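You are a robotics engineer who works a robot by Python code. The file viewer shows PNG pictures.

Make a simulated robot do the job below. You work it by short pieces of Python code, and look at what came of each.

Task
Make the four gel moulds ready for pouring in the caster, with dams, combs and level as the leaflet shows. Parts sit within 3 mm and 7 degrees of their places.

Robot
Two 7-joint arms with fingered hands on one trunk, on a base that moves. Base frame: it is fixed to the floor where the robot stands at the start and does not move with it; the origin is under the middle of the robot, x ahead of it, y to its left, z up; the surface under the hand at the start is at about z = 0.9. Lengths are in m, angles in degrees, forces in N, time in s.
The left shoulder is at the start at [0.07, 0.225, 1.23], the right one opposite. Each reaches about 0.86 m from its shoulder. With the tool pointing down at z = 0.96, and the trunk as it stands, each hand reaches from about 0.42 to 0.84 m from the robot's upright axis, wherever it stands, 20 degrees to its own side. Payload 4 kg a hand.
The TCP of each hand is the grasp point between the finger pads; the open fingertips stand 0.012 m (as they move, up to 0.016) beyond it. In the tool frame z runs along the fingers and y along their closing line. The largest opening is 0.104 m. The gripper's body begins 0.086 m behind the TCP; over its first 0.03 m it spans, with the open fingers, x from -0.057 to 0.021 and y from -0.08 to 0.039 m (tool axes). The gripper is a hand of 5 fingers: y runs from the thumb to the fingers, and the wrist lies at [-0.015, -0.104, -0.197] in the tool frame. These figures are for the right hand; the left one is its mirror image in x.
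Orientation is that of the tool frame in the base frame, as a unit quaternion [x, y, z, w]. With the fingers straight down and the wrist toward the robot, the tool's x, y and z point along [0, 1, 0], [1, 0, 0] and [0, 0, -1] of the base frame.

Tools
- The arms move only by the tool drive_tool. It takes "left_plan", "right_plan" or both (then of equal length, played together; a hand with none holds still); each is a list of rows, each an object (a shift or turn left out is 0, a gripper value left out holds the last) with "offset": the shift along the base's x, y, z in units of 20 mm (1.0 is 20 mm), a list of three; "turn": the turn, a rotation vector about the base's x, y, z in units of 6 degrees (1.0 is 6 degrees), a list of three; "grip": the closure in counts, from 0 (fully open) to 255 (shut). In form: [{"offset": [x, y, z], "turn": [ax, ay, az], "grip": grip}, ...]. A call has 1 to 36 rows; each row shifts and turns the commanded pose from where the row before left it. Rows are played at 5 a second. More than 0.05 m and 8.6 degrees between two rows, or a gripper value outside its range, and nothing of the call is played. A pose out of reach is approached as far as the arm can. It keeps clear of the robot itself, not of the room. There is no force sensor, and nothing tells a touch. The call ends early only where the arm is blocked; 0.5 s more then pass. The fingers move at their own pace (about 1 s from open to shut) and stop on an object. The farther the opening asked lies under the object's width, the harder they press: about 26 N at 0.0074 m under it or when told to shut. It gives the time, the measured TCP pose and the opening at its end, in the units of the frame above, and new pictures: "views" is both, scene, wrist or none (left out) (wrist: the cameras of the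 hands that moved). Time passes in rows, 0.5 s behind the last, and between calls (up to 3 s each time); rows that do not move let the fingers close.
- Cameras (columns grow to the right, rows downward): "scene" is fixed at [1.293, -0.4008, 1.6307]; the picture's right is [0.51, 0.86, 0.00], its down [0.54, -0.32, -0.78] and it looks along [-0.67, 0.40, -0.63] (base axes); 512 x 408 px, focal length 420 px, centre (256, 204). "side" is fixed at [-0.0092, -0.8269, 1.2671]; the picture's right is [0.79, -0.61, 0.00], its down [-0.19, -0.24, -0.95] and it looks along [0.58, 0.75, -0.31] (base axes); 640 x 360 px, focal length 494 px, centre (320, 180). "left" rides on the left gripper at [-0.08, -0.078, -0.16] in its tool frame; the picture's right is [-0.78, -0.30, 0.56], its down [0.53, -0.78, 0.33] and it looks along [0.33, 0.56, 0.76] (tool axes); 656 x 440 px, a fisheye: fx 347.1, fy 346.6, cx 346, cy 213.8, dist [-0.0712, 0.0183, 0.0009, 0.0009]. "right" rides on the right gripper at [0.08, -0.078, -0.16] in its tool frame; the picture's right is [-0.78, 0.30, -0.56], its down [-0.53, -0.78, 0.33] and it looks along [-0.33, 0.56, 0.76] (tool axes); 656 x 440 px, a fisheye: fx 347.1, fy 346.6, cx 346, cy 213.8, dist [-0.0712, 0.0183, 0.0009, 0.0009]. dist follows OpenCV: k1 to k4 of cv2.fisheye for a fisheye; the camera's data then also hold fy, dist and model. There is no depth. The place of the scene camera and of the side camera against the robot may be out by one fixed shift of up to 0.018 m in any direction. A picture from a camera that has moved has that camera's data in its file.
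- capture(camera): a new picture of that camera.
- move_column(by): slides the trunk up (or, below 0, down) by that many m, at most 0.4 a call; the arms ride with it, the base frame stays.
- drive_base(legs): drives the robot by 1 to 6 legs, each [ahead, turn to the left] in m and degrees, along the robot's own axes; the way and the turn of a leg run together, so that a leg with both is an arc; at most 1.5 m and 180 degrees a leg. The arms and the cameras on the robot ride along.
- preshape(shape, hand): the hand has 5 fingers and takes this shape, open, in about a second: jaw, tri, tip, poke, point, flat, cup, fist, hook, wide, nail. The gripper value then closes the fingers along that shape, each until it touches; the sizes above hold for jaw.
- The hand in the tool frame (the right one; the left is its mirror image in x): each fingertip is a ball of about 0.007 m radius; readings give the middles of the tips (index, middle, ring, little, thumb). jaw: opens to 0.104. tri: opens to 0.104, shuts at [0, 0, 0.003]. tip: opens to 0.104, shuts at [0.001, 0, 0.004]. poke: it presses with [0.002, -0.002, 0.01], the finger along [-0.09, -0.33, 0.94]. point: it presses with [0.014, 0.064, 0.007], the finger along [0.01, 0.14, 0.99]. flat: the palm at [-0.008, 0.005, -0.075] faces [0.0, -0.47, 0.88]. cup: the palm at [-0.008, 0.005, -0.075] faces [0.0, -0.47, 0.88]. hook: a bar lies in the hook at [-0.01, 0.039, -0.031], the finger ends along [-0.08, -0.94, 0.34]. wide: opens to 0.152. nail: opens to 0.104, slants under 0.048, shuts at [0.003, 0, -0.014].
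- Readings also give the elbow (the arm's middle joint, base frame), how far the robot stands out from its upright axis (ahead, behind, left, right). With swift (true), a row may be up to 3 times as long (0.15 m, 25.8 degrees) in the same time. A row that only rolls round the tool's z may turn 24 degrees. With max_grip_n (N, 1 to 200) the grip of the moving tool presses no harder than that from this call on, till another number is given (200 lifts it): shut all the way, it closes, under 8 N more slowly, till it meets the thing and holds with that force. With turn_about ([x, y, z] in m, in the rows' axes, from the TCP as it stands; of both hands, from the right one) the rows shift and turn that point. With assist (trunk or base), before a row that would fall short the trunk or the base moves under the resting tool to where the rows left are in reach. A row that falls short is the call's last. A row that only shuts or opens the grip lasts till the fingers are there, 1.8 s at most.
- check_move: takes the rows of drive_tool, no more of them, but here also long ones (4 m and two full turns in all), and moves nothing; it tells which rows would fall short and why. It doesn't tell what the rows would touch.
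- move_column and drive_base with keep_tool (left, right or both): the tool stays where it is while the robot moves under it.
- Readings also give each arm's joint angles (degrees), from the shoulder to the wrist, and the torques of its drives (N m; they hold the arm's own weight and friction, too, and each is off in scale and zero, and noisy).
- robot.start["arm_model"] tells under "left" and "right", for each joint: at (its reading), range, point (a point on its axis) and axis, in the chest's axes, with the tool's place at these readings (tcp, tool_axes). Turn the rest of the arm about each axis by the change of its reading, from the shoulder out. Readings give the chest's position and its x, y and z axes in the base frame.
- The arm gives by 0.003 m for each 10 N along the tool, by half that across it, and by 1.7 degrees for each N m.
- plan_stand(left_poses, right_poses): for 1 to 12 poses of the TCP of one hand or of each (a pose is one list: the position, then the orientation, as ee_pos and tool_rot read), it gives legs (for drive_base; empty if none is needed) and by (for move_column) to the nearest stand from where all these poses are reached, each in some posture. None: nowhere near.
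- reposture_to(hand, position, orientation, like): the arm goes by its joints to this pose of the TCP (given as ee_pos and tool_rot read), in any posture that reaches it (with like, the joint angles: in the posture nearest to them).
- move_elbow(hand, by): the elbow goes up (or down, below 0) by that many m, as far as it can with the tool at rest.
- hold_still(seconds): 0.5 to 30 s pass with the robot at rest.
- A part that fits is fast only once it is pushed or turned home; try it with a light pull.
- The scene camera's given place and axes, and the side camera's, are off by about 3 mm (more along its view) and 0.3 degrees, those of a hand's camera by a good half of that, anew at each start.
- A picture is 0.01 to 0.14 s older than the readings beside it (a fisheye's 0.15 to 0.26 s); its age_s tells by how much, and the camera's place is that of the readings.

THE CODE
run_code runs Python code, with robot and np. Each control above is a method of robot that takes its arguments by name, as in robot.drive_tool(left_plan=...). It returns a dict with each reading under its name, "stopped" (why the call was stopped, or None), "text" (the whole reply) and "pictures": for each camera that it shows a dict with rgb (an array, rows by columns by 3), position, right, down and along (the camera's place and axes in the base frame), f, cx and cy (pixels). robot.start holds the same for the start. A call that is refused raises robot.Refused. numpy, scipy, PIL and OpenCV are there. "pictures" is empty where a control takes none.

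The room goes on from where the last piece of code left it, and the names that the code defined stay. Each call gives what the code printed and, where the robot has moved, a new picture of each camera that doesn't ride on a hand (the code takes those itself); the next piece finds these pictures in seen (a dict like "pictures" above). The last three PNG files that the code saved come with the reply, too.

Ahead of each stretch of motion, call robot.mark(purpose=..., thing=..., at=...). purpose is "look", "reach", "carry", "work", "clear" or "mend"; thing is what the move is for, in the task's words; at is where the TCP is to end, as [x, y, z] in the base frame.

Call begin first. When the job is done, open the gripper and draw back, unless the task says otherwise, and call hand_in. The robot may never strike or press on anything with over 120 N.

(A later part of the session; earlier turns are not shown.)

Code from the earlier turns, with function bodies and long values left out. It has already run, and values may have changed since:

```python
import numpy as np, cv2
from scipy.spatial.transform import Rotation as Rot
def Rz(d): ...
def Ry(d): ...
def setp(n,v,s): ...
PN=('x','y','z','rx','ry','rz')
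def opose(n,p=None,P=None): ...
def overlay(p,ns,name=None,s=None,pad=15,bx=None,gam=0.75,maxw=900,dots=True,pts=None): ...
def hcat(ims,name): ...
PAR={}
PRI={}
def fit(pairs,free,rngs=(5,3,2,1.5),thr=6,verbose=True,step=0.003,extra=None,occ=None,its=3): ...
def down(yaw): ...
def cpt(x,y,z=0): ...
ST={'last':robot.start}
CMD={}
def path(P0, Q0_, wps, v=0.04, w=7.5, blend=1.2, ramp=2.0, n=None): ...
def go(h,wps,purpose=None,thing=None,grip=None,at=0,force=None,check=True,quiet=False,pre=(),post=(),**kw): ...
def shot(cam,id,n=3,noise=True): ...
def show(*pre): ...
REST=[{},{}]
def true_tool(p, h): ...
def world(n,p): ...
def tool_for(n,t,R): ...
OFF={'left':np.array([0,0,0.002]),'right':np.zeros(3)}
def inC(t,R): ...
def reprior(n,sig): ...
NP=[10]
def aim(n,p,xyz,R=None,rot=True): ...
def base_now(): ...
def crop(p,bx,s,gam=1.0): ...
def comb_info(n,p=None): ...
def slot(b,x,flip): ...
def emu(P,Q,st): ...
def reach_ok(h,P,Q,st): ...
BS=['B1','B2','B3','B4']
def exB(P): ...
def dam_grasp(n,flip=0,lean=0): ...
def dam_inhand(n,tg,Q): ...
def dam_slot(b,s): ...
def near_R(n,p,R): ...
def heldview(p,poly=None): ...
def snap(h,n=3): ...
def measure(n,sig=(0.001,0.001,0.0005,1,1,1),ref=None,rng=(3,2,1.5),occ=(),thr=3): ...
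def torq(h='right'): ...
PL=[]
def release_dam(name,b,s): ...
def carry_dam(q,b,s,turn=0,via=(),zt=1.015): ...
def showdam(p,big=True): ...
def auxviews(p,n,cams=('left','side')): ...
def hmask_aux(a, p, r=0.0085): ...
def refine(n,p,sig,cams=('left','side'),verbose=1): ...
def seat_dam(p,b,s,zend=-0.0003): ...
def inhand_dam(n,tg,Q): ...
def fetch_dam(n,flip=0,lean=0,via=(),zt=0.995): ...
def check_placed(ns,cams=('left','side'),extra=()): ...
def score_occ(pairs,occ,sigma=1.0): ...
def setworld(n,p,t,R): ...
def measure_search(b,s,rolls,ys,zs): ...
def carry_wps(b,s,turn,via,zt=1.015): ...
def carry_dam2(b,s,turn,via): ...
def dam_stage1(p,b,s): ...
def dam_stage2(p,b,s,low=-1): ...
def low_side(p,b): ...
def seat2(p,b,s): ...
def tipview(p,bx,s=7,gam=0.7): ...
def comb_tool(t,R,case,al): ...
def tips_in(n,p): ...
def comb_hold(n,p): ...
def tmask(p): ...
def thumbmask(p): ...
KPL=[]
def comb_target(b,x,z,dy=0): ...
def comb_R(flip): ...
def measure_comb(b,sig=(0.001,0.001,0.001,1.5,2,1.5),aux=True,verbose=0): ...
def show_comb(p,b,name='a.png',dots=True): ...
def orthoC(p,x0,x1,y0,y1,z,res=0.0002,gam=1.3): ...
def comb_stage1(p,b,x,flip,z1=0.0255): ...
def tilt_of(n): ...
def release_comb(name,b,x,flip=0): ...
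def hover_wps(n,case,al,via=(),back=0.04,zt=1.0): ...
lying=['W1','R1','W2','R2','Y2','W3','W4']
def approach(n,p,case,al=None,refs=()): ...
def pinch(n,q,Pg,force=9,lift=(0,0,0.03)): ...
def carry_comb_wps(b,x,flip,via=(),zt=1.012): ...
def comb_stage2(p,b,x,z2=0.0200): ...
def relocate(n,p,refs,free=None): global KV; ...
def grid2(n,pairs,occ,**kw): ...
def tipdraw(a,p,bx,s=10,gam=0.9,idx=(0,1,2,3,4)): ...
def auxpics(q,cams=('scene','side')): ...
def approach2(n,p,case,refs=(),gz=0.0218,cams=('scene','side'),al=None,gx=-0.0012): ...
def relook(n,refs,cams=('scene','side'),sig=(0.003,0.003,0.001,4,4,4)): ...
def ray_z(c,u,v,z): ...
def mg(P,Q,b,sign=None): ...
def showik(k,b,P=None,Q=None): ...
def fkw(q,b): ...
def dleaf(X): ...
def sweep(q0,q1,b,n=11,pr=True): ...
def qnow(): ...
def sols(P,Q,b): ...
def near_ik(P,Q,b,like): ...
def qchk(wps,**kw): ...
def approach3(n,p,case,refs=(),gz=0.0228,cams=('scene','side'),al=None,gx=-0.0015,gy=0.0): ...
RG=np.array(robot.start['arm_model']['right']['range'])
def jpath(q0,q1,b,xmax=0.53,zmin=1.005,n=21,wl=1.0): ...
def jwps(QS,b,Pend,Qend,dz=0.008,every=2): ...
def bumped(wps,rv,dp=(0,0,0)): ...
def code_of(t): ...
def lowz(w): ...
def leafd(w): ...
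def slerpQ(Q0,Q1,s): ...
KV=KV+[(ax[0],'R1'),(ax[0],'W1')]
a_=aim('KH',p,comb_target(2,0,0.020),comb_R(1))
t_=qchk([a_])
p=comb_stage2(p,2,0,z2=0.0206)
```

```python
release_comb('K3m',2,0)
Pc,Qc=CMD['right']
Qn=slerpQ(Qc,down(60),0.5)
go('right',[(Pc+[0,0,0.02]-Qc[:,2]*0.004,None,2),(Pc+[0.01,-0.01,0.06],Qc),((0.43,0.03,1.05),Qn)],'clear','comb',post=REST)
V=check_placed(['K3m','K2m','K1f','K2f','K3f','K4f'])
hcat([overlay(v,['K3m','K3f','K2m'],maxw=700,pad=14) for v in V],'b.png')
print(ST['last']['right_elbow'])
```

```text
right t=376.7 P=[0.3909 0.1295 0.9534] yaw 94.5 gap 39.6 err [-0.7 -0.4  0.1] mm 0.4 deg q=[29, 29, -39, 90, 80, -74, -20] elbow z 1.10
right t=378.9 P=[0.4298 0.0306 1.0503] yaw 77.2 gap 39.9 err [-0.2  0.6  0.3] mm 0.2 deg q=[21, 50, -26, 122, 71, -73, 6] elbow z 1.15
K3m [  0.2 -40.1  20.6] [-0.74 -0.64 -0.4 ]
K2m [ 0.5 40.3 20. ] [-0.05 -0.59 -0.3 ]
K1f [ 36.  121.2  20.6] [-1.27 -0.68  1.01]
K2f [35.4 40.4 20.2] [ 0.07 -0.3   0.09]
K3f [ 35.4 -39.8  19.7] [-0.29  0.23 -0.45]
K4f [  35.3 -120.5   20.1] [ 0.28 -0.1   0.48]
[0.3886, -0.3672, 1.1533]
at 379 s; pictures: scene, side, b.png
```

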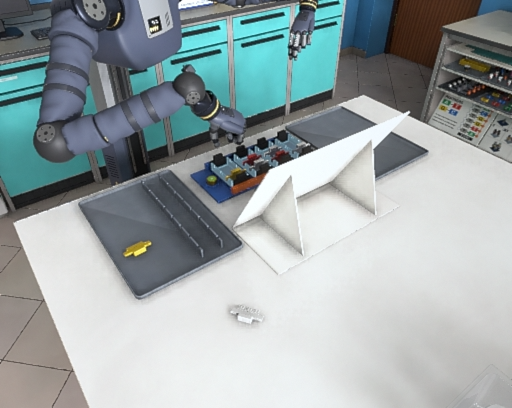

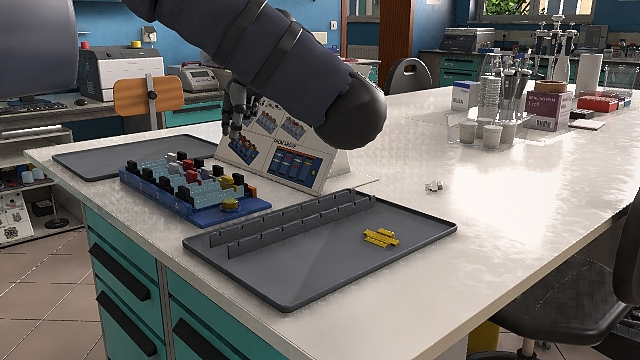

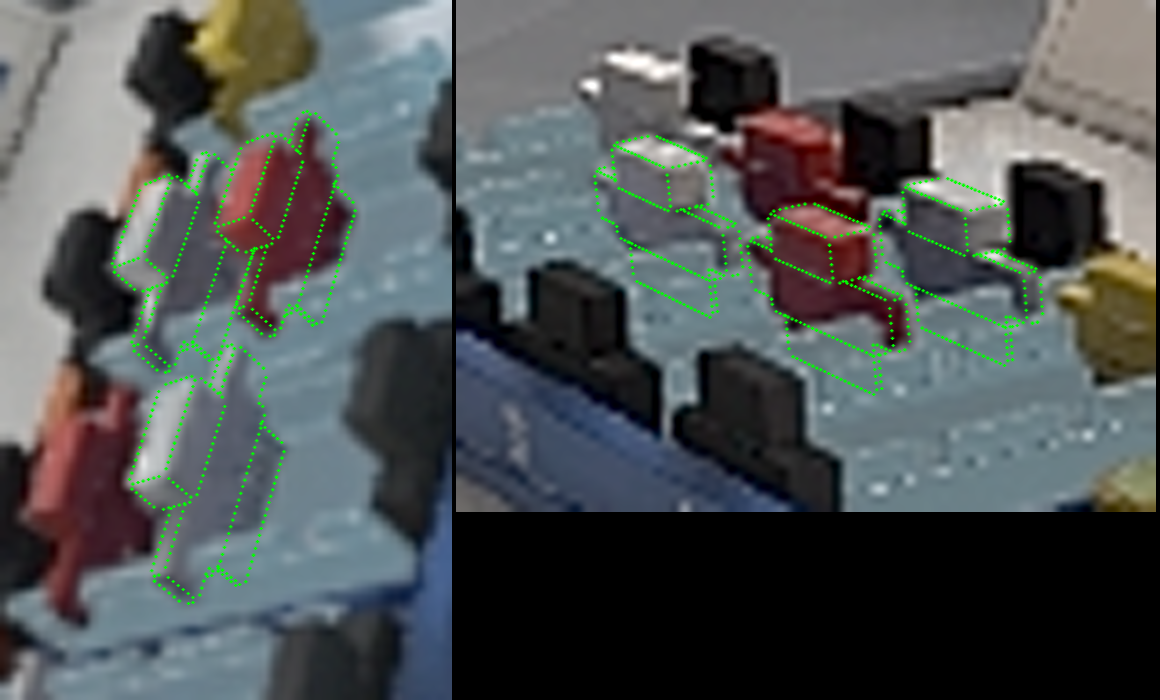

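```python
robot.mark(purpose='reach',thing='comb',at=[0.278,0.074,1.05])
r=robot.drive_base(legs=[[0,61.4],[-0.22,0],[0,-22]])
print(r['text'][:1500])
```

```text
time_s: 384.9
left_ee_pos: [-0.2692, 0.2084, 1.1025]
left_tool_rot: [0.768, 0.641, 0.0, -0.001]
left_finger_gap: 0.0614
left_shape: tri
left_fingertips: [[-0.0086, 0.037, 0.0034], [0.0091, 0.0379, 0.0042], [0.0253, -0.0069, -0.0549], [0.0353, -0.0075, -0.0615], [-0.0001, -0.0379, 0.0024]]
left_joint angles: [5.3, 69.4, 3.9, 101.0, 107.0, -91.8, -71.2]
left_joint torques: [8.64, 10.73, 3.73, 2.85, 0.41, 0.41, 0.03]
left_elbow: [-0.4774, -0.0418, 1.2346]
right_ee_pos: [0.285, 0.0813, 1.0495]
right_tool_rot: [-0.23, 0.964, -0.051, -0.124]
right_finger_gap: 0.0399
right_shape: tip
right_fingertips: [[0.0, 0.0266, 0.0043], [-0.009, -0.0046, -0.0474], [-0.025, -0.0062, -0.0558], [-0.0365, -0.0083, -0.0622], [-0.0001, -0.0283, 0.0026]]
right_joint angles: [21.4, 50.0, -26.6, 121.6, 70.1, -73.4, 6.1]
right_joint torques: [8.55, 6.28, 5.49, 2.7, 0.1, 0.81, 0.0]
right_elbow: [0.5123, -0.2443, 1.1523]
trunk travel left (down, up): [-0.844, 0.096]
robot x, y, heading: [0.0086, -0.2807, 74.3]
stands out: [0.496, 0.27, 0.601, 0.554]
chest position: [0.0113, -0.2808, 1.3497]
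chest axes: [[0.2651, 0.9642, 0.0], [-0.9642, 0.2651, 0.0007], [0.0006, -0.0002, 1.0]]
at 385 s; pictures: scene, side
```

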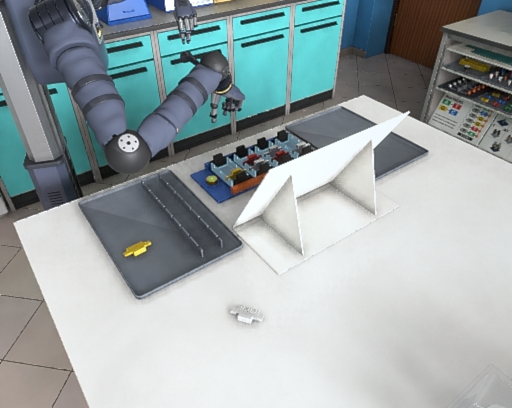

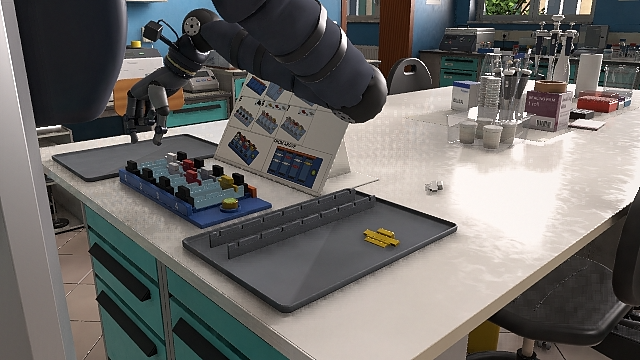

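```python
print(ST.keys())
ST['last']=r
for h in ('left','right'): CMD[h]=(np.array(r[h+'_ee_pos']),Rot.from_quat(r[h+'_tool_rot']).as_matrix())
b=base_now(); print(b)
p=snap('right'); print(p['tool']['right'][0],p['tool_read'][0],[PRI['pic.%s.%d'%(p['id'],i)] for i in range(6)] if 'pic.%s.0'%p['id'] in PRI else None)
fit([(p,r_) for r_ in ['C']+BS+PL+KPL],['pic.%s.'%p['id']],rngs=(6,4,3,2,1.5),verbose=0); show('pic.'+p['id']); print(true_tool(p,'right')[0]-p['tool_read'][0])
overlay(p,['C']+BS+PL+KPL,'a.png')
for al in (48,50,52):
    Pg,Qg=comb_tool(*opose('W1'),'A',al)
    print(al,[int(mg(Pg,Qg,(b[0],b[1],b[2],dz),-1)) for dz in (-0.06,-0.03,0,0.03)])
```

```text
dict_keys(['last'])
(0.0086, -0.2807, 74.3, 0.11929999999999996)
[0.28481452 0.08082563 1.04940498] [0.285  0.0813 1.0495] [(0.0, 0.0007), (0.0, 0.0007), (0.0, 0.0007), (0.0, 0.0015), (0.0, 0.0015), (0.0, 0.0015)]
pic.R233.0=0.6 pic.R233.1=-0.8 pic.R233.2=-0.5 pic.R233.3=0.6 pic.R233.4=0.2 pic.R233.5=-0.8
[-0.0004102   0.00019579  0.00092075]
48 [38, 33, 28, 17]
50 [40, 37, 32, 24]
52 [43, 40, 35, 29]
at 385 s; pictures: a.png
```

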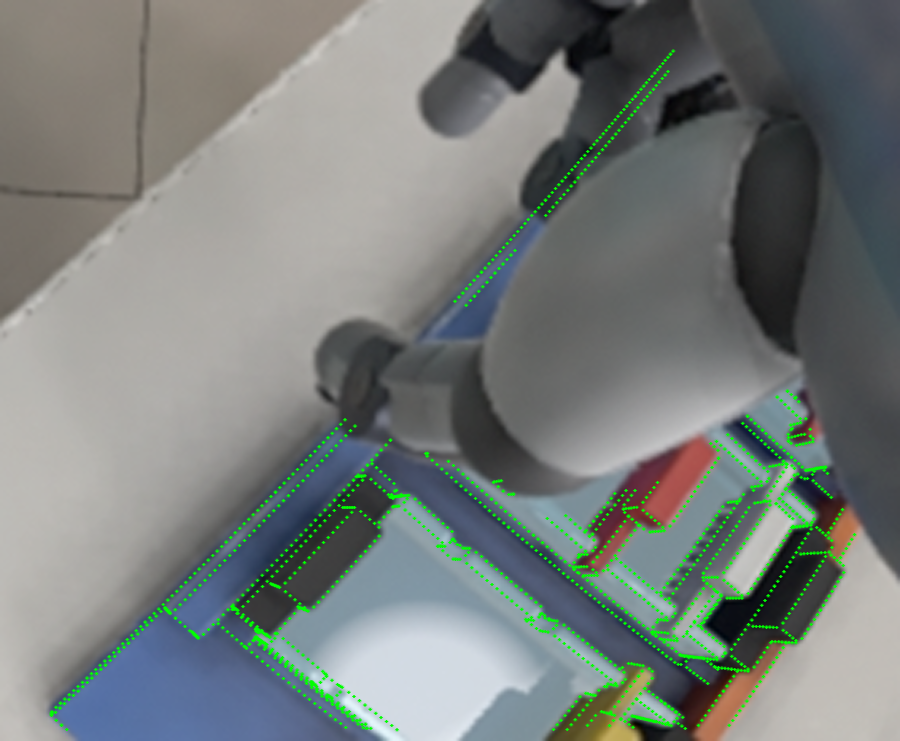

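```python
al=50; DZ=0.13
Pg,Qg=comb_tool(*opose('W1'),'A',al); Pc,Qc=CMD['right']
hov=Pg-Qg[:,2]*0.024+[0,0,0.02]
w=[((0.50,-0.15,1.06),slerpQ(Qc,Qg,0.55)),((0.72,-0.20,1.08),slerpQ(Qc,Qg,0.9)),(hov+[0,0,DZ],Qg)]
print(qchk(w),'leaf %.3f'%leafd(path(Pc,Qc,w)[0]),len(path(Pc,Qc,w)[0]))
print(qchk(w+[(Pg+[0,0,DZ],Qg)]),qchk(w+[(Pg+[0.01,0,DZ],Qg)]))
Ps,Qs=comb_tool(*slot(0,0,0),'A',al)
w2=[(Pg+[0,0,DZ],Qg),(Pg+[0,0,DZ+0.03],Qg),((0.70,-0.20,1.06),slerpQ(Qg,Qs,0.15)),((0.49,-0.08,1.04),slerpQ(Qg,Qs,0.5)),((Ps[0],Ps[1],1.012),Qs),(Ps,Qs)]
print(qchk(w+w2,v=0.06,w=12)); print('leaf %.3f'%leafd(path(Pc,Qc,w+w2)[0]))
```

```text
every row is in reach leaf 0.090 20
every row is in reach every row is in reach
every row is in reach
leaf 0.073
at 385 s; pictures: scene, side
```

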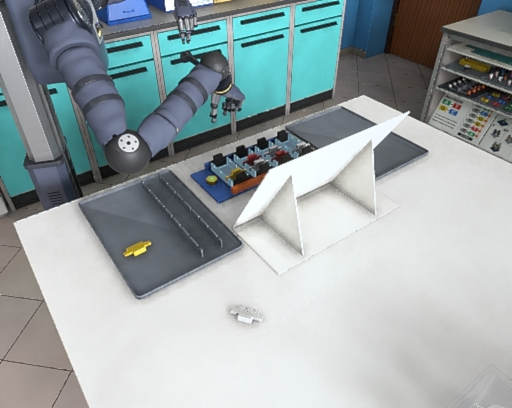

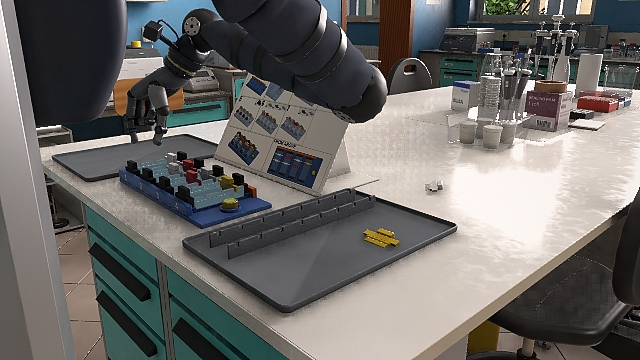

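```python
go('right',w,'reach','comb',post=REST)
print(ST['last']['right_elbow'],ST['last']['chest position'],ST['last']['trunk travel left (down, up)'])
```

```text
right t=389.6 P=[ 0.8569 -0.1692  1.0836] yaw 41.1 gap 39.9 err [-1.4 -0.3  0.9] mm 0.2 deg q=[-17, 70, 46, 37, 102, -71, -27] elbow z 1.25
[0.5411, -0.3723, 1.2482] [0.0104, -0.2807, 1.3488] [-0.844, 0.096]
at 390 s; pictures: scene, side
```

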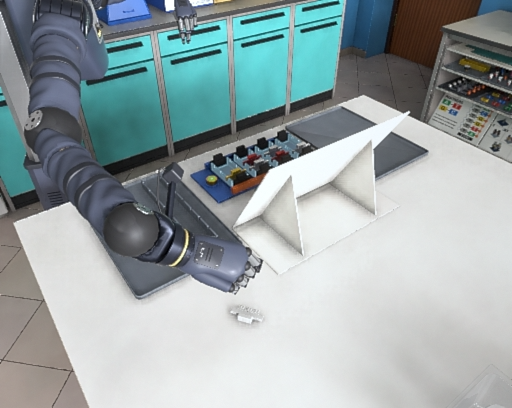

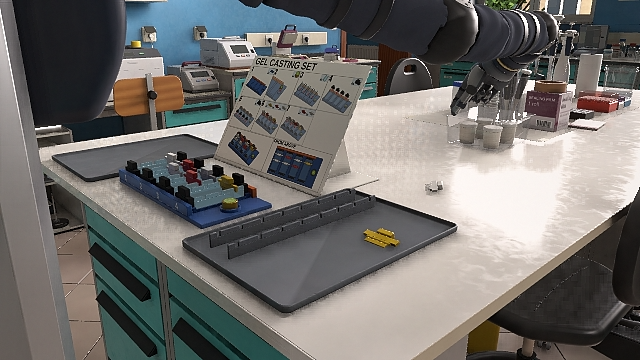

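```python
robot.mark(purpose='reach',thing='comb',at=[round(float(v),4) for v in hov])
r=robot.move_column(by=-DZ); ST['last']=r; print(r['stopped'],r['right_ee_pos'],r['right_elbow'],r['chest position'],r['right_joint angles'])
for h in ('left','right'): CMD[h]=(CMD[h][0]-[0,0,DZ],CMD[h][1])
p=snap('right'); relocate('W1',p,[])
hcat([overlay(p,['W1'],maxw=600,pad=30),crop(p,(0,0,656,440),1,0.8)],'a.png')
```

```text
None [0.8573, -0.1692, 0.9535] [0.5459, -0.376, 1.1223] [0.01, -0.2816, 1.2202] [-18.5, 70.0, 45.7, 37.6, 104.1, -70.7, -27.5]
pic.R234.0=0.3 pic.R234.1=0.1 pic.R234.2=-0.1 pic.R234.3=-0.1 pic.R234.4=0.3 pic.R234.5=-0.1
W1 handle [ 0.8482 -0.1559  0.9077] phi -49.5 tilt 7.7 roll 1.8 [[-40.6, 27.0, 38.2], [-42.0, -27.9, 39.7]]
at 392 s; pictures: scene, side, a.png
```

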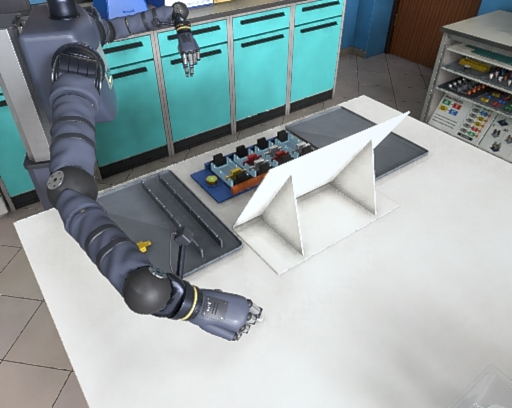

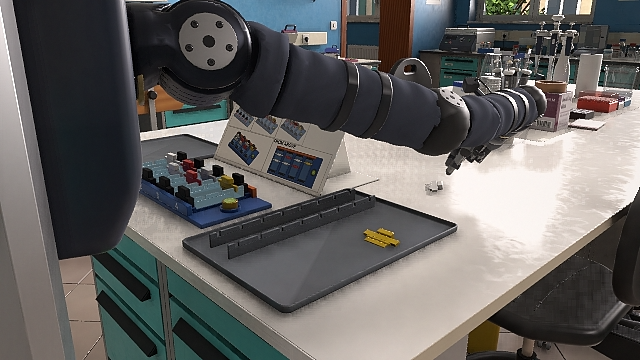

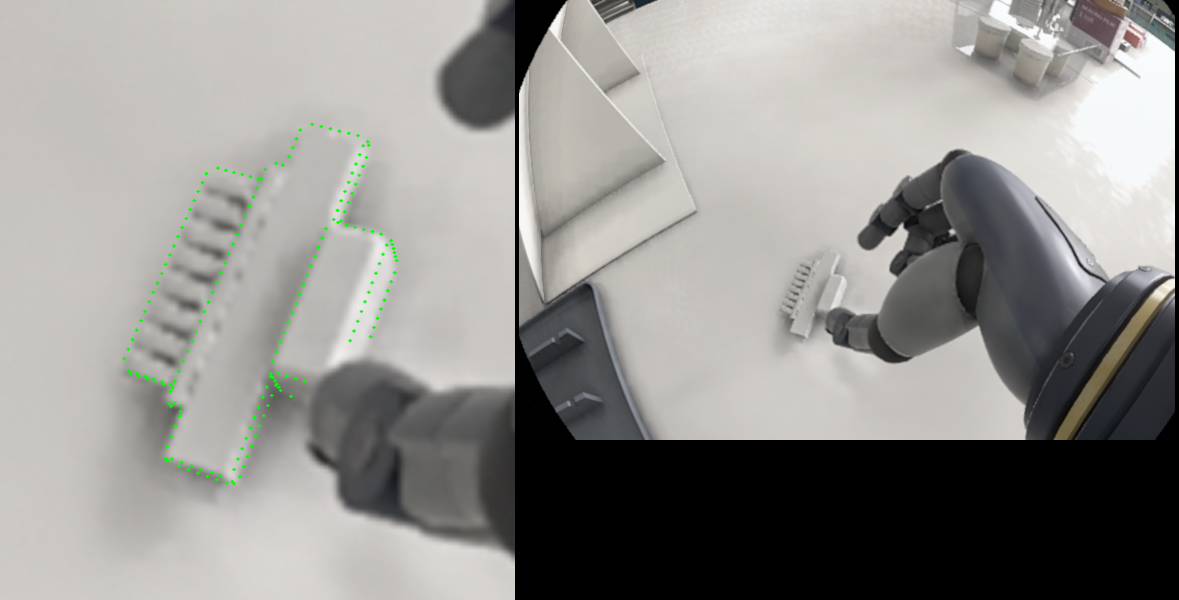

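```python
print({k:round(PAR['W1.'+k],4) for k in PN},{k:round(PAR['R1.'+k],4) for k in PN},{k:round(PAR['W4.'+k],4) for k in PN})
keep={k:PAR['W1.'+k] for k in PN}
def setang(n,tilt,roll):
    from scipy.optimize import least_squares
    t,R=opose(n); hc=t+R@[0,0,0.012]; phi=np.arctan2(R[1,2],R[0,2])
    def res(v):
        for k,x in zip(PN,v): PAR[n+'.'+k]=x
        t,R=opose(n); return list((t+R@[0,0,0.012]-hc)*1000)+[np.degrees(np.arcsin(R[2,2]))-tilt,np.degrees(np.arcsin(R[2,1]))-roll,np.degrees(np.arctan2(R[1,2],R[0,2])-phi)]
    s=least_squares(res,[PAR[n+'.'+k] for k in PN],x_scale=[1e-3]*3+[1]*3); res(s.x)
setang('W1',11.5,0); reprior('W1',(0.002,0.002,0.001,0.3,0.5,2))
fit([(v,m) for v,m in KV if m=='W1'],['W1.'],rngs=(2,1.5,1.2),verbose=0,step=0.002,thr=4); print(comb_info('W1'),tips_in('W1',p))
overlay(p,['W1'],'b.png',maxw=500,pad=30)
```

```text
{'x': 0.8365, 'y': -0.1422, 'z': 0.0029, 'rx': -0.7113, 'ry': -7.7232, 'rz': 1.8943} {'x': 0.808, 'y': -0.2313, 'z': 0.0017, 'rx': -5.3434, 'ry': -11.977, 'rz': 0.7891} {'x': 0.4348, 'y': -0.391, 'z': 0.003, 'rx': 0.4615, 'ry': -2.0029, 'rz': 0.0388}
W1 handle [ 0.8482 -0.1556  0.9073] phi -49.6 tilt 11.4 roll 0.6 [[-40.1, 25.9, 41.1], [-40.2, -29.0, 42.7]]
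at 392 s; pictures: b.png
```

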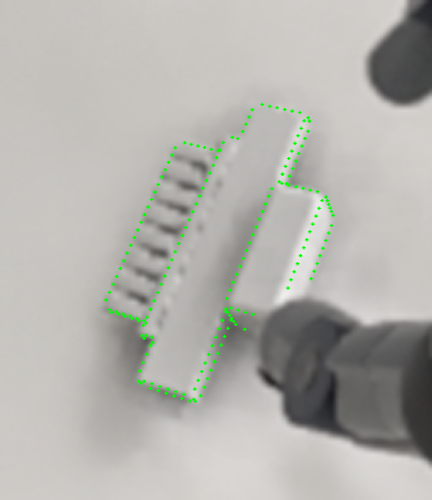

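```python
q,Pg,Qg=approach3('W1',p,'A',refs=[],gz=0.0228,gx=-0.0022,gy=0.0006,cams=('side',))
print(ST['last']['right_elbow'])
```

```text
alpha 46.3
right t=393.9 P=[ 0.8511 -0.1598  0.9134] yaw 40.5 gap 39.9 err [-1.5 -0.3  1.8] mm 0.2 deg q=[-13, 67, 39, 36, 103, -68, -29] elbow z 1.10
pic.R235.0=0.3 pic.R235.1=-1.1 pic.R235.2=0.0 pic.R235.3=1.1 pic.R235.4=0.2 pic.R235.5=0.0
[[-2.7, 26.8, 22.6], [-3.8, -27.5, 23.8]]
[0.5431, -0.367, 1.1024]
at 394 s; pictures: scene, side, a.png
```

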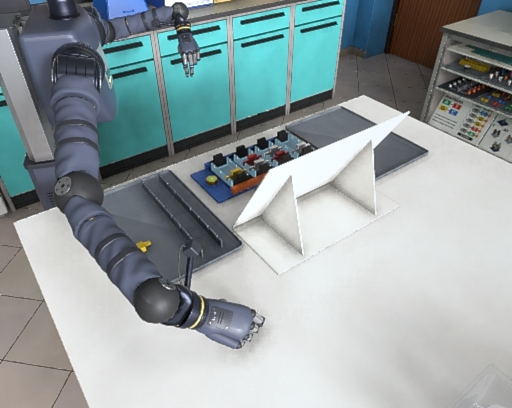

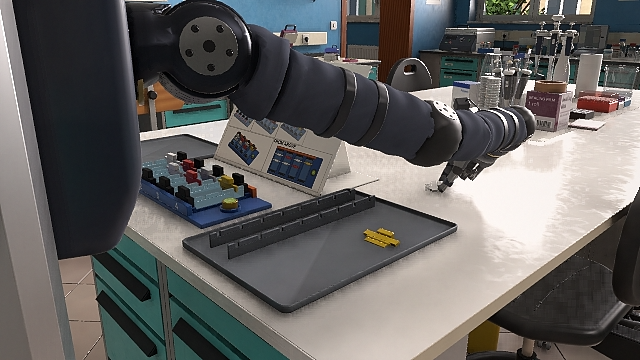

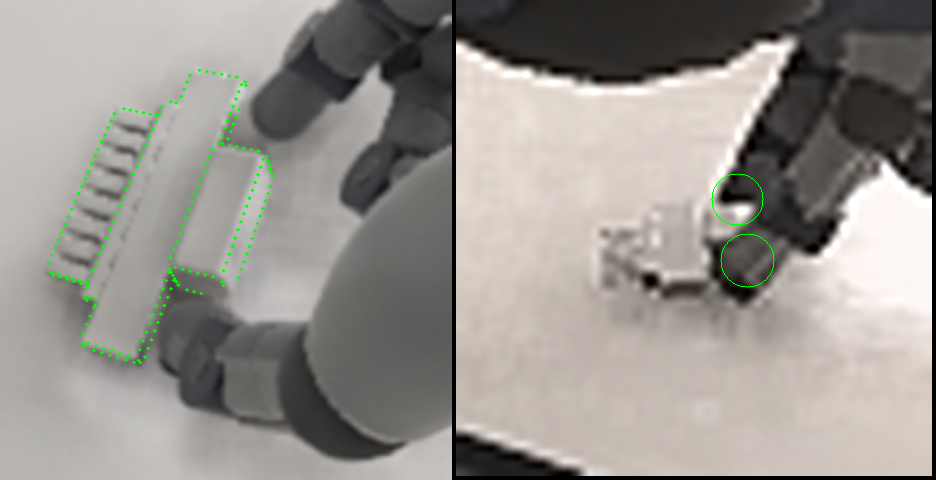

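```python
t,R=opose('W1'); Pm,Qm=true_tool(q,'right')
Pg=Pm+R@[0.0016,0.0004,-0.0012]
p=pinch('W1',q,Pg)
NP[0]+=1; d_=shot('side','A%d'%NP[0],2); d_['tool']['right']=true_tool(p,'right')
hcat([overlay(p['held'],['KH'],maxw=500,pad=15),overlay(d_,['KH'],maxw=500,pad=14)],'a.png')
```

```text
right t=396.1 P=[ 0.8506 -0.1576  0.9117] yaw 40.5 gap 26.0 err [-1.7  1.   1.9] mm 0.2 deg q=[-12, 67, 38, 36, 103, -68, -29] elbow z 1.10
[[0.0, 0.0198, 0.0041], [0.0024, -0.021, 0.0031]]
right t=397.6 P=[ 0.8516 -0.1597  0.9399] yaw 40.5 gap 24.3 err [-0.7 -1.1  0.1] mm 0.3 deg q=[-17, 68, 44, 40, 102, -69, -25] elbow z 1.11
R237/KH n129 m0.36
KH.x=14.3(0.5) KH.y=-0.5(0.5) KH.z=20.2(1.2) KH.rx=-1.4(0.5) KH.ry=-3.8(1.2) KH.rz=-0.5(1.2)
[[-1.0, 19.9, 21.9], [-1.8, -21.6, 20.8]] KH handle [ 0.8499 -0.1551  0.9352] phi -48.2 tilt 15.3 roll -0.3
at 398 s; pictures: scene, side, a.png
```

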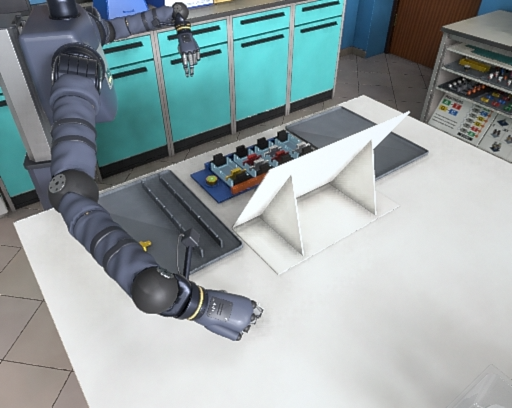

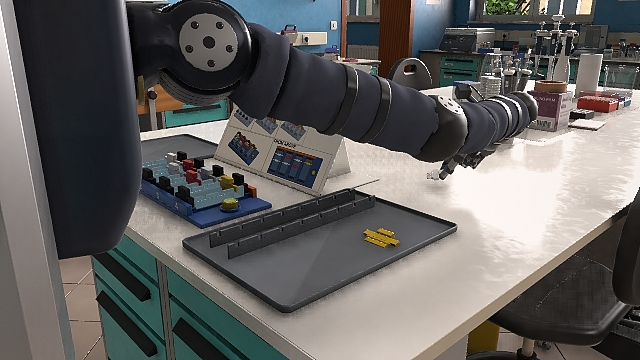

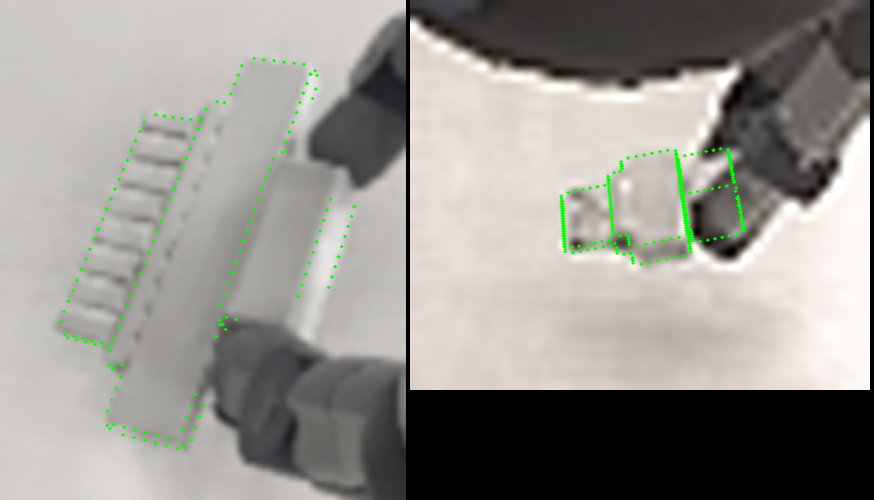

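```python
lying.remove('W1')
t0_,R0_=opose('KH'); piv=t0_+R0_@[0,0,0.021]; setp('KH.ry',-1.5,3); t1_,R1_=opose('KH'); d=piv-(t1_+R1_@[0,0,0.021])
for k,v in zip('xyz',d): PAR['KH.'+k]+=v
robot.mark(purpose='carry',thing='comb',at=[round(float(v),4) for v in CMD['right'][0]+[0,0,DZ]])
r=robot.move_column(by=DZ); ST['last']=r; print(r['stopped'],r['right_ee_pos'],r['right_elbow'],r['chest position'],r['right_joint angles'])
for h in ('left','right'): CMD[h]=(CMD[h][0]+[0,0,DZ],CMD[h][1])
OFF['right']=np.array([0.0,0,0.0005])
Pc,Qc=CMD['right']; Ph,Qh=tool_for('KH',cpt(*comb_target(0,0,0.036)),comb_R(0)); Ph=Ph-OFF['right']; print(Ph,Qh[:,2])
w=[((0.70,-0.21,1.065),slerpQ(Qc,Qh,0.15)),((0.48,-0.10,1.045),slerpQ(Qc,Qh,0.5)),((Ph[0],Ph[1],1.018),Qh),(Ph,Qh,2.5)]
ps=path(Pc,Qc,w,blend=1.0)[0]
print(qchk(w,blend=1.0),len(ps),'leaf %.3f low %.3f'%(leafd(ps),lowz(ps[:-5])))
print([qchk(w+[(Ph-[0,0,0.016],Rr_@Qh)],blend=1.0)[:12] for Rr_ in (Rz(15),Rz(-15),Ry(10),Ry(-10))])
b=base_now()
for P_,Q_ in ps[::3]+[ps[-1]]:
    s_=sols(P_,Q_,b); ok=((s_[0]>RG[:,0])&(s_[0]<RG[:,1])).all(1)&(s_[0][:,5]<0); el=[fkw(q_,b)[2][3] for q_ in s_[0][ok]]
    lo=el[int(np.argmin([e[2] for e in el]))]; print(P_.round(2),'lowest possible elbow',lo.round(2),'min leaf dist of elbow %.2f'%min(dleaf(e) for e in el))
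```

```text
None [0.8507, -0.1605, 1.0684] [0.5414, -0.3748, 1.2449] [0.0114, -0.2808, 1.348] [-18.6, 68.7, 43.5, 40.1, 103.9, -68.3, -25.4]
[0.37261644 0.28793969 0.97079305] [ 0.70324119  0.08928044 -0.70532321]
right hand would fall short: row 12, 13 (row 12: joint 4 at its end (1 is at the shoulder); short by 0.032 m and 4.0 degrees; another posture of the arm reaches the last  26 leaf 0.088 low 1.009
['right hand w', 'right hand w', 'right hand w', 'right hand w']
[ 0.84 -0.16  1.07] lowest possible elbow [ 0.53 -0.3   1.19] min leaf dist of elbow 0.25
[ 0.74 -0.2   1.07] lowest possible elbow [ 0.45 -0.31  1.09] min leaf dist of elbow 0.23
[ 0.64 -0.18  1.06] lowest possible elbow [ 0.36 -0.29  1.04] min leaf dist of elbow 0.28
[ 0.53 -0.13  1.05] lowest possible elbow [ 0.25 -0.27  1.02] min leaf dist of elbow 0.36
Traceback (most recent call last):
  File "code170", line 17, in <module>
    lo=el[int(np.argmin([e[2] for e in el]))]; print(P_.round(2),'lowest possible elbow',lo.round(2),'min leaf dist of elbow %.2f'%min(dleaf(e) for e in el))
              ~~~~~~~~~^^^^^^^^^^^^^^^^^^^^
ValueError: attempt to get argmin of an empty sequence
at 400 s; pictures: scene, side
```

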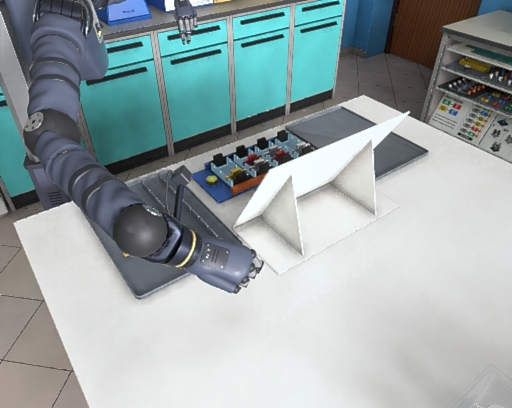

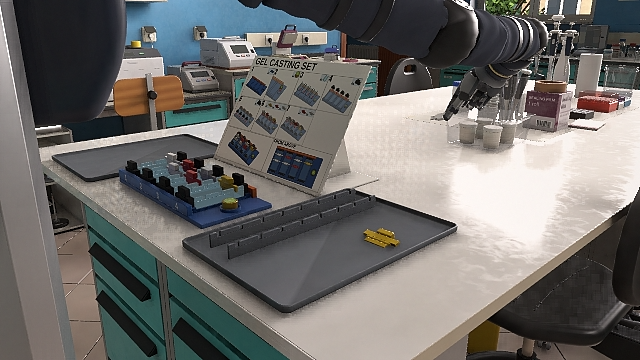

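```python
def wristd(ps): 
    sh=np.array([b[0],b[1],1.2304+b[3]])+Rz(b[2])@[0.07,-0.225,0]; return min(np.linalg.norm(P_+Q_@[-0.015,-0.104,-0.197]-sh) for P_,Q_ in ps)
cands={}
for s1_,v2,s2_,s3_ in [(0.05,(0.50,-0.10,1.03),0.15,0.5),(0.05,(0.51,-0.09,1.025),0.25,0.55),(0.08,(0.52,-0.10,1.02),0.3,0.6)]:
    w=[((0.70,-0.20,1.05),slerpQ(Qc,Qh,s1_)),(v2,slerpQ(Qc,Qh,s2_)),((0.44,0.10,1.02),slerpQ(Qc,Qh,s3_)),((Ph[0],Ph[1],1.016),Qh),(Ph,Qh,2.5)]
    ps=path(Pc,Qc,w,blend=1.0)[0]; cands[s2_]=w
    print(s2_,qchk(w,blend=1.0)[:90],len(ps),'leaf %.3f low %.3f wrist %.3f'%(leafd(ps),lowz(ps[:-5]),wristd(ps)))
    print('   ',[qchk(w+[(Ph-[0,0,0.016],Rr_@Qh)],blend=1.0)[:12] for Rr_ in (Rz(15),Rz(-15),Ry(10),Ry(-10))])
for P_,Q_ in ps[::3]+[ps[-1]]:
    s_=sols(P_,Q_,b); ok=((s_[0]>RG[:,0])&(s_[0]<RG[:,1])).all(1)&(s_[0][:,5]<0); el=[fkw(q_,b)[2][3] for q_ in s_[0][ok]]
    if el: lo=el[int(np.argmin([e[2] for e in el]))]; print(P_.round(2),'lowest possible elbow',lo.round(2),'min leaf dist of elbow %.2f'%min(dleaf(e) for e in el))
```

```text
0.15 every row is in reach 26 leaf 0.072 low 1.001 wrist 0.274
    ['every row is', 'every row is', 'every row is', 'every row is']
0.25 every row is in reach 25 leaf 0.066 low 1.001 wrist 0.276
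    ['every row is', 'every row is', 'every row is', 'every row is']
0.3 every row is in reach 25 leaf 0.067 low 1.001 wrist 0.277
    ['every row is', 'every row is', 'every row is', 'every row is']
[ 0.84 -0.16  1.07] lowest possible elbow [ 0.53 -0.3   1.19] min leaf dist of elbow 0.25
[ 0.74 -0.19  1.06] lowest possible elbow [ 0.45 -0.3   1.09] min leaf dist of elbow 0.23
[ 0.64 -0.16  1.04] lowest possible elbow [ 0.36 -0.29  1.04] min leaf dist of elbow 0.28
[ 0.54 -0.11  1.02] lowest possible elbow [ 0.25 -0.27  1.02] min leaf dist of elbow 0.36
[ 0.48 -0.01  1.02] lowest possible elbow [ 0.23 -0.29  1.02] min leaf dist of elbow 0.39
[0.44 0.1  1.02] lowest possible elbow [ 0.25 -0.25  1.02] min leaf dist of elbow 0.28
[0.4  0.21 1.02] lowest possible elbow [ 0.26 -0.18  1.03] min leaf dist of elbow 0.23
[0.37 0.29 1.  ] lowest possible elbow [ 0.25 -0.13  1.05] min leaf dist of elbow 0.26
[0.37 0.29 0.97] lowest possible elbow [ 0.25 -0.14  1.05] min leaf dist of elbow 0.26
[0.37 0.29 0.97] lowest possible elbow [ 0.25 -0.14  1.05] min leaf dist of elbow 0.26
at 400 s; pictures: scene, side
```

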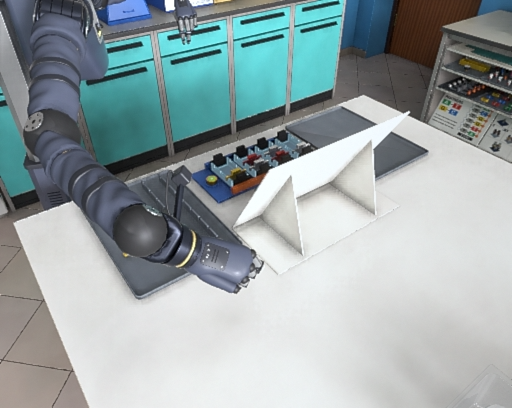

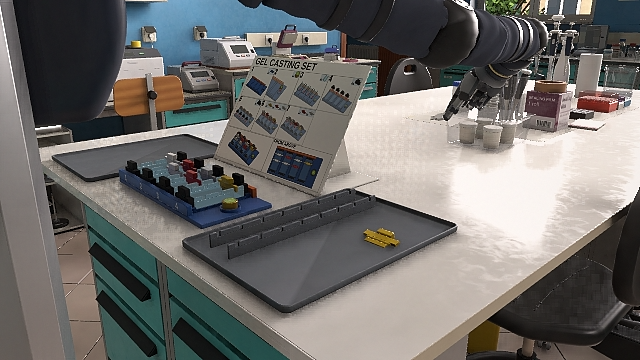

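```python
go('right',cands[0.15],'carry','comb',post=REST,blend=1.0)
print(ST['last']['right_elbow'])
p=measure_comb(0,sig=(0.001,0.001,0.001,1.5,3,1.5),aux=False)
def refine_aux(p,cams=('side','scene'),sig=(0.001,0.001,0.001,1.5,3,1.5)):
    A=auxpics(p,cams); M=[]
    for a in A:
        m=hmask_aux(a,p); fit([(m,r_) for r_ in ['C']+BS+PL+KPL],['pic.%s.'%a['id']],rngs=(2,1.5),occ=['KH'],verbose=0,its=2); M.append(m)
    reprior('KH',sig); fit([(p['held'],'KH')]+[(m,'KH') for m in M],['KH.'],rngs=(2,1.5,1.2),verbose=0,step=0.002,occ=['C']+BS+PL+KPL,thr=4)
    print('refined',*inC(*world('KH',p)),'tips',tips_in('KH',p)); p['ax']=M; return p
p=refine_aux(p); show_comb(p,0)
print(np.array(comb_target(0,0,0.036))*1000)
```

```text
right t=405.3 P=[0.3719 0.2857 0.9705] yaw 95.6 gap 24.5 err [-0.7 -2.2 -0.3] mm 0.1 deg q=[31, 16, -41, 86, -19, -72, 6] elbow z 1.08
[0.3654, -0.1222, 1.0796]
R240 in C [  0.8 118.   34.8] [ 1.76  2.34 -0.02] | pic [1.5, 0.6, 1.2, -0.0, 0.6, 1.8]
refined [  0.6 117.9  34.8] [1.99 2.32 0.29] tips [[-1.3, 21.0, 21.3], [-3.1, -20.8, 21.5]]
[ -0.12813389 120.18674504  36.        ]
at 405 s; pictures: scene, side, a.png
```

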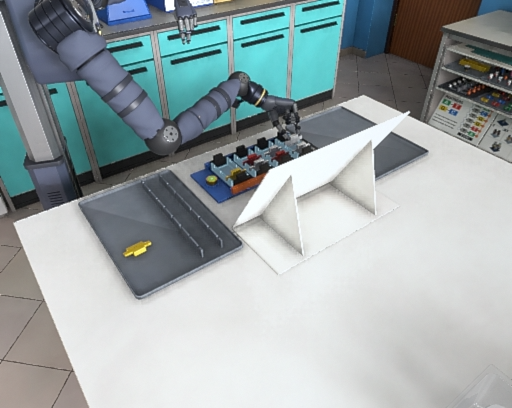

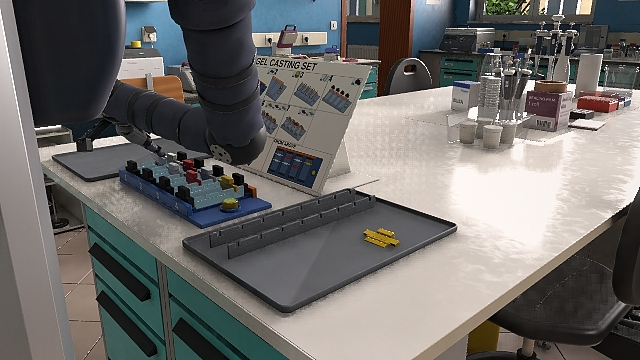

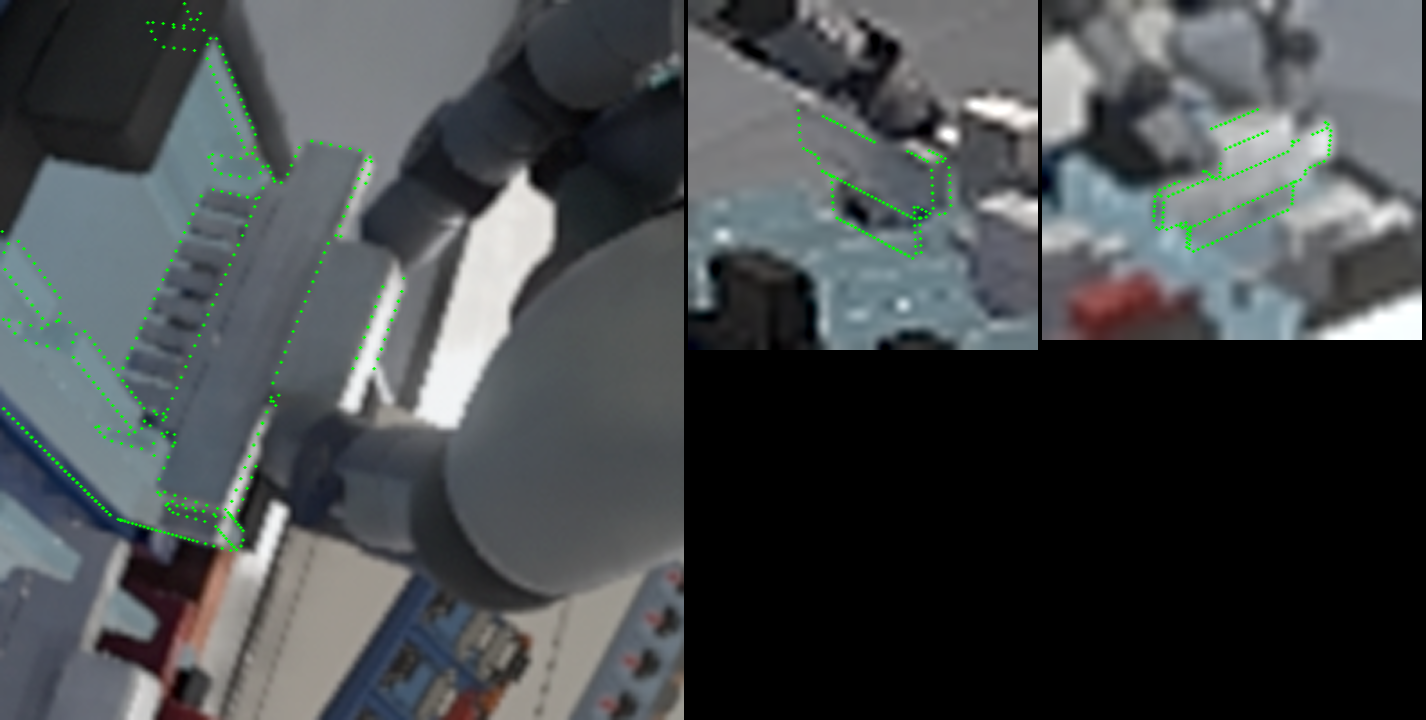

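```python
_mc=measure_comb
def measure_comb(b,sig=(0.001,0.001,0.001,1.5,2,1.5),aux=True,verbose=0):
    return refine_aux(_mc(b,sig=sig,aux=False),sig=sig)
a_=aim('KH',p,comb_target(0,0,0.020),comb_R(0)); t_=qchk([a_]); print(t_,a_[1][:,2])
if t_.startswith('every'):
    p=comb_stage1(p,0,0,0,z1=0.026); show_comb(p,0); print(ST['last']['right_elbow'])
```

```text
every row is in reach [ 0.73358829  0.06474405 -0.67650309]
right t=407.2 P=[0.3701 0.2908 0.9612] yaw 95.7 gap 24.5 err [-0.5 -0.2 -0.6] mm 0.3 deg q=[32, 14, -42, 82, -21, -72, 6] elbow z 1.08
torques [13.18 -1.42  4.05  4.91 -0.98  0.35 -0.06]
R243 in C [  0.8 121.7  26.1] [ 0.24 -0.09  0.37] | pic [0.2, 2.1, 1.0, -1.1, 0.9, -1.1]
refined [  1. 122.  26.] [ 0.33 -0.39  0.15] tips [[-2.1, 20.6, 21.6], [-3.8, -21.2, 22.0]]
[0.3539, -0.1162, 1.0798]
at 407 s; pictures: scene, side, a.png
```

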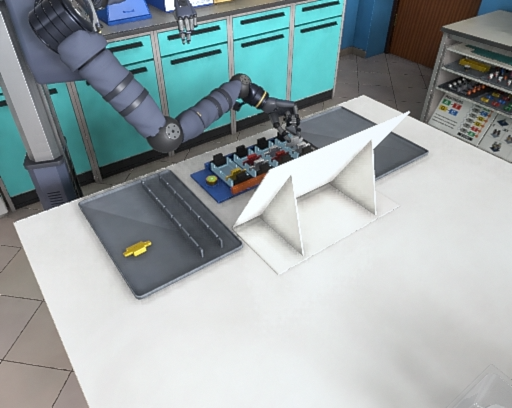

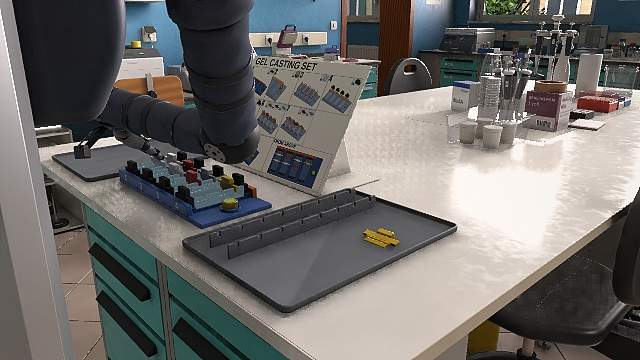

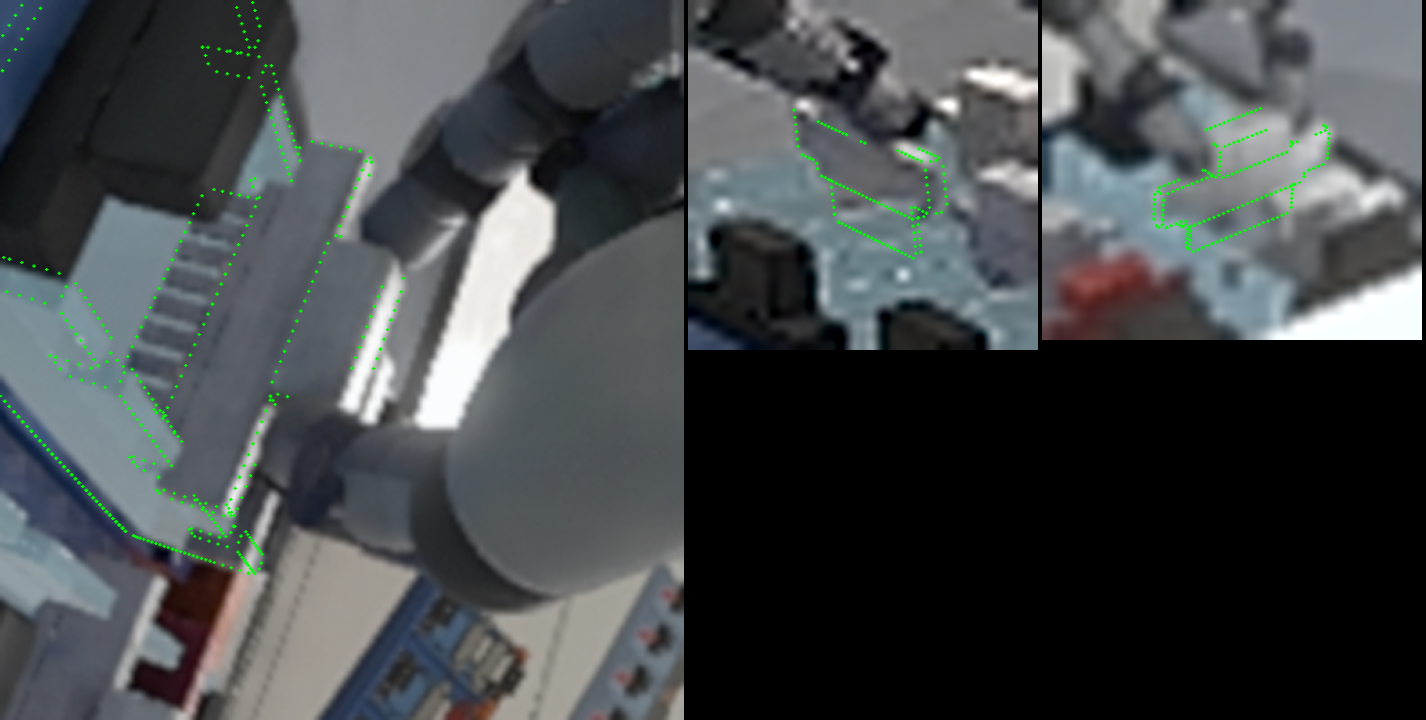

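```python
p=comb_stage2(p,0,0); show_comb(p,0)
```

```text
right t=408.9 P=[0.3678 0.2868 0.9551] yaw 95.7 gap 24.7 err [-1.8 -2.3 -0.7] mm 0.3 deg q=[31, 14, -43, 82, -21, -71, 7] elbow z 1.08
torques [13.86 -1.99  3.64  5.03 -0.95  0.31  0.03]
R246 in C [  0.5 119.3  20.2] [ 0.8  -0.77  0.46] | pic [1.3, 0.9, -0.1, -0.5, 1.8, -2.0]
refined [  0.7 119.5  20.2] [ 1.   -0.91  0.47] tips [[-2.4, 20.4, 21.0], [-4.0, -20.6, 22.5]]
at 409 s; pictures: scene, side, a.png
```

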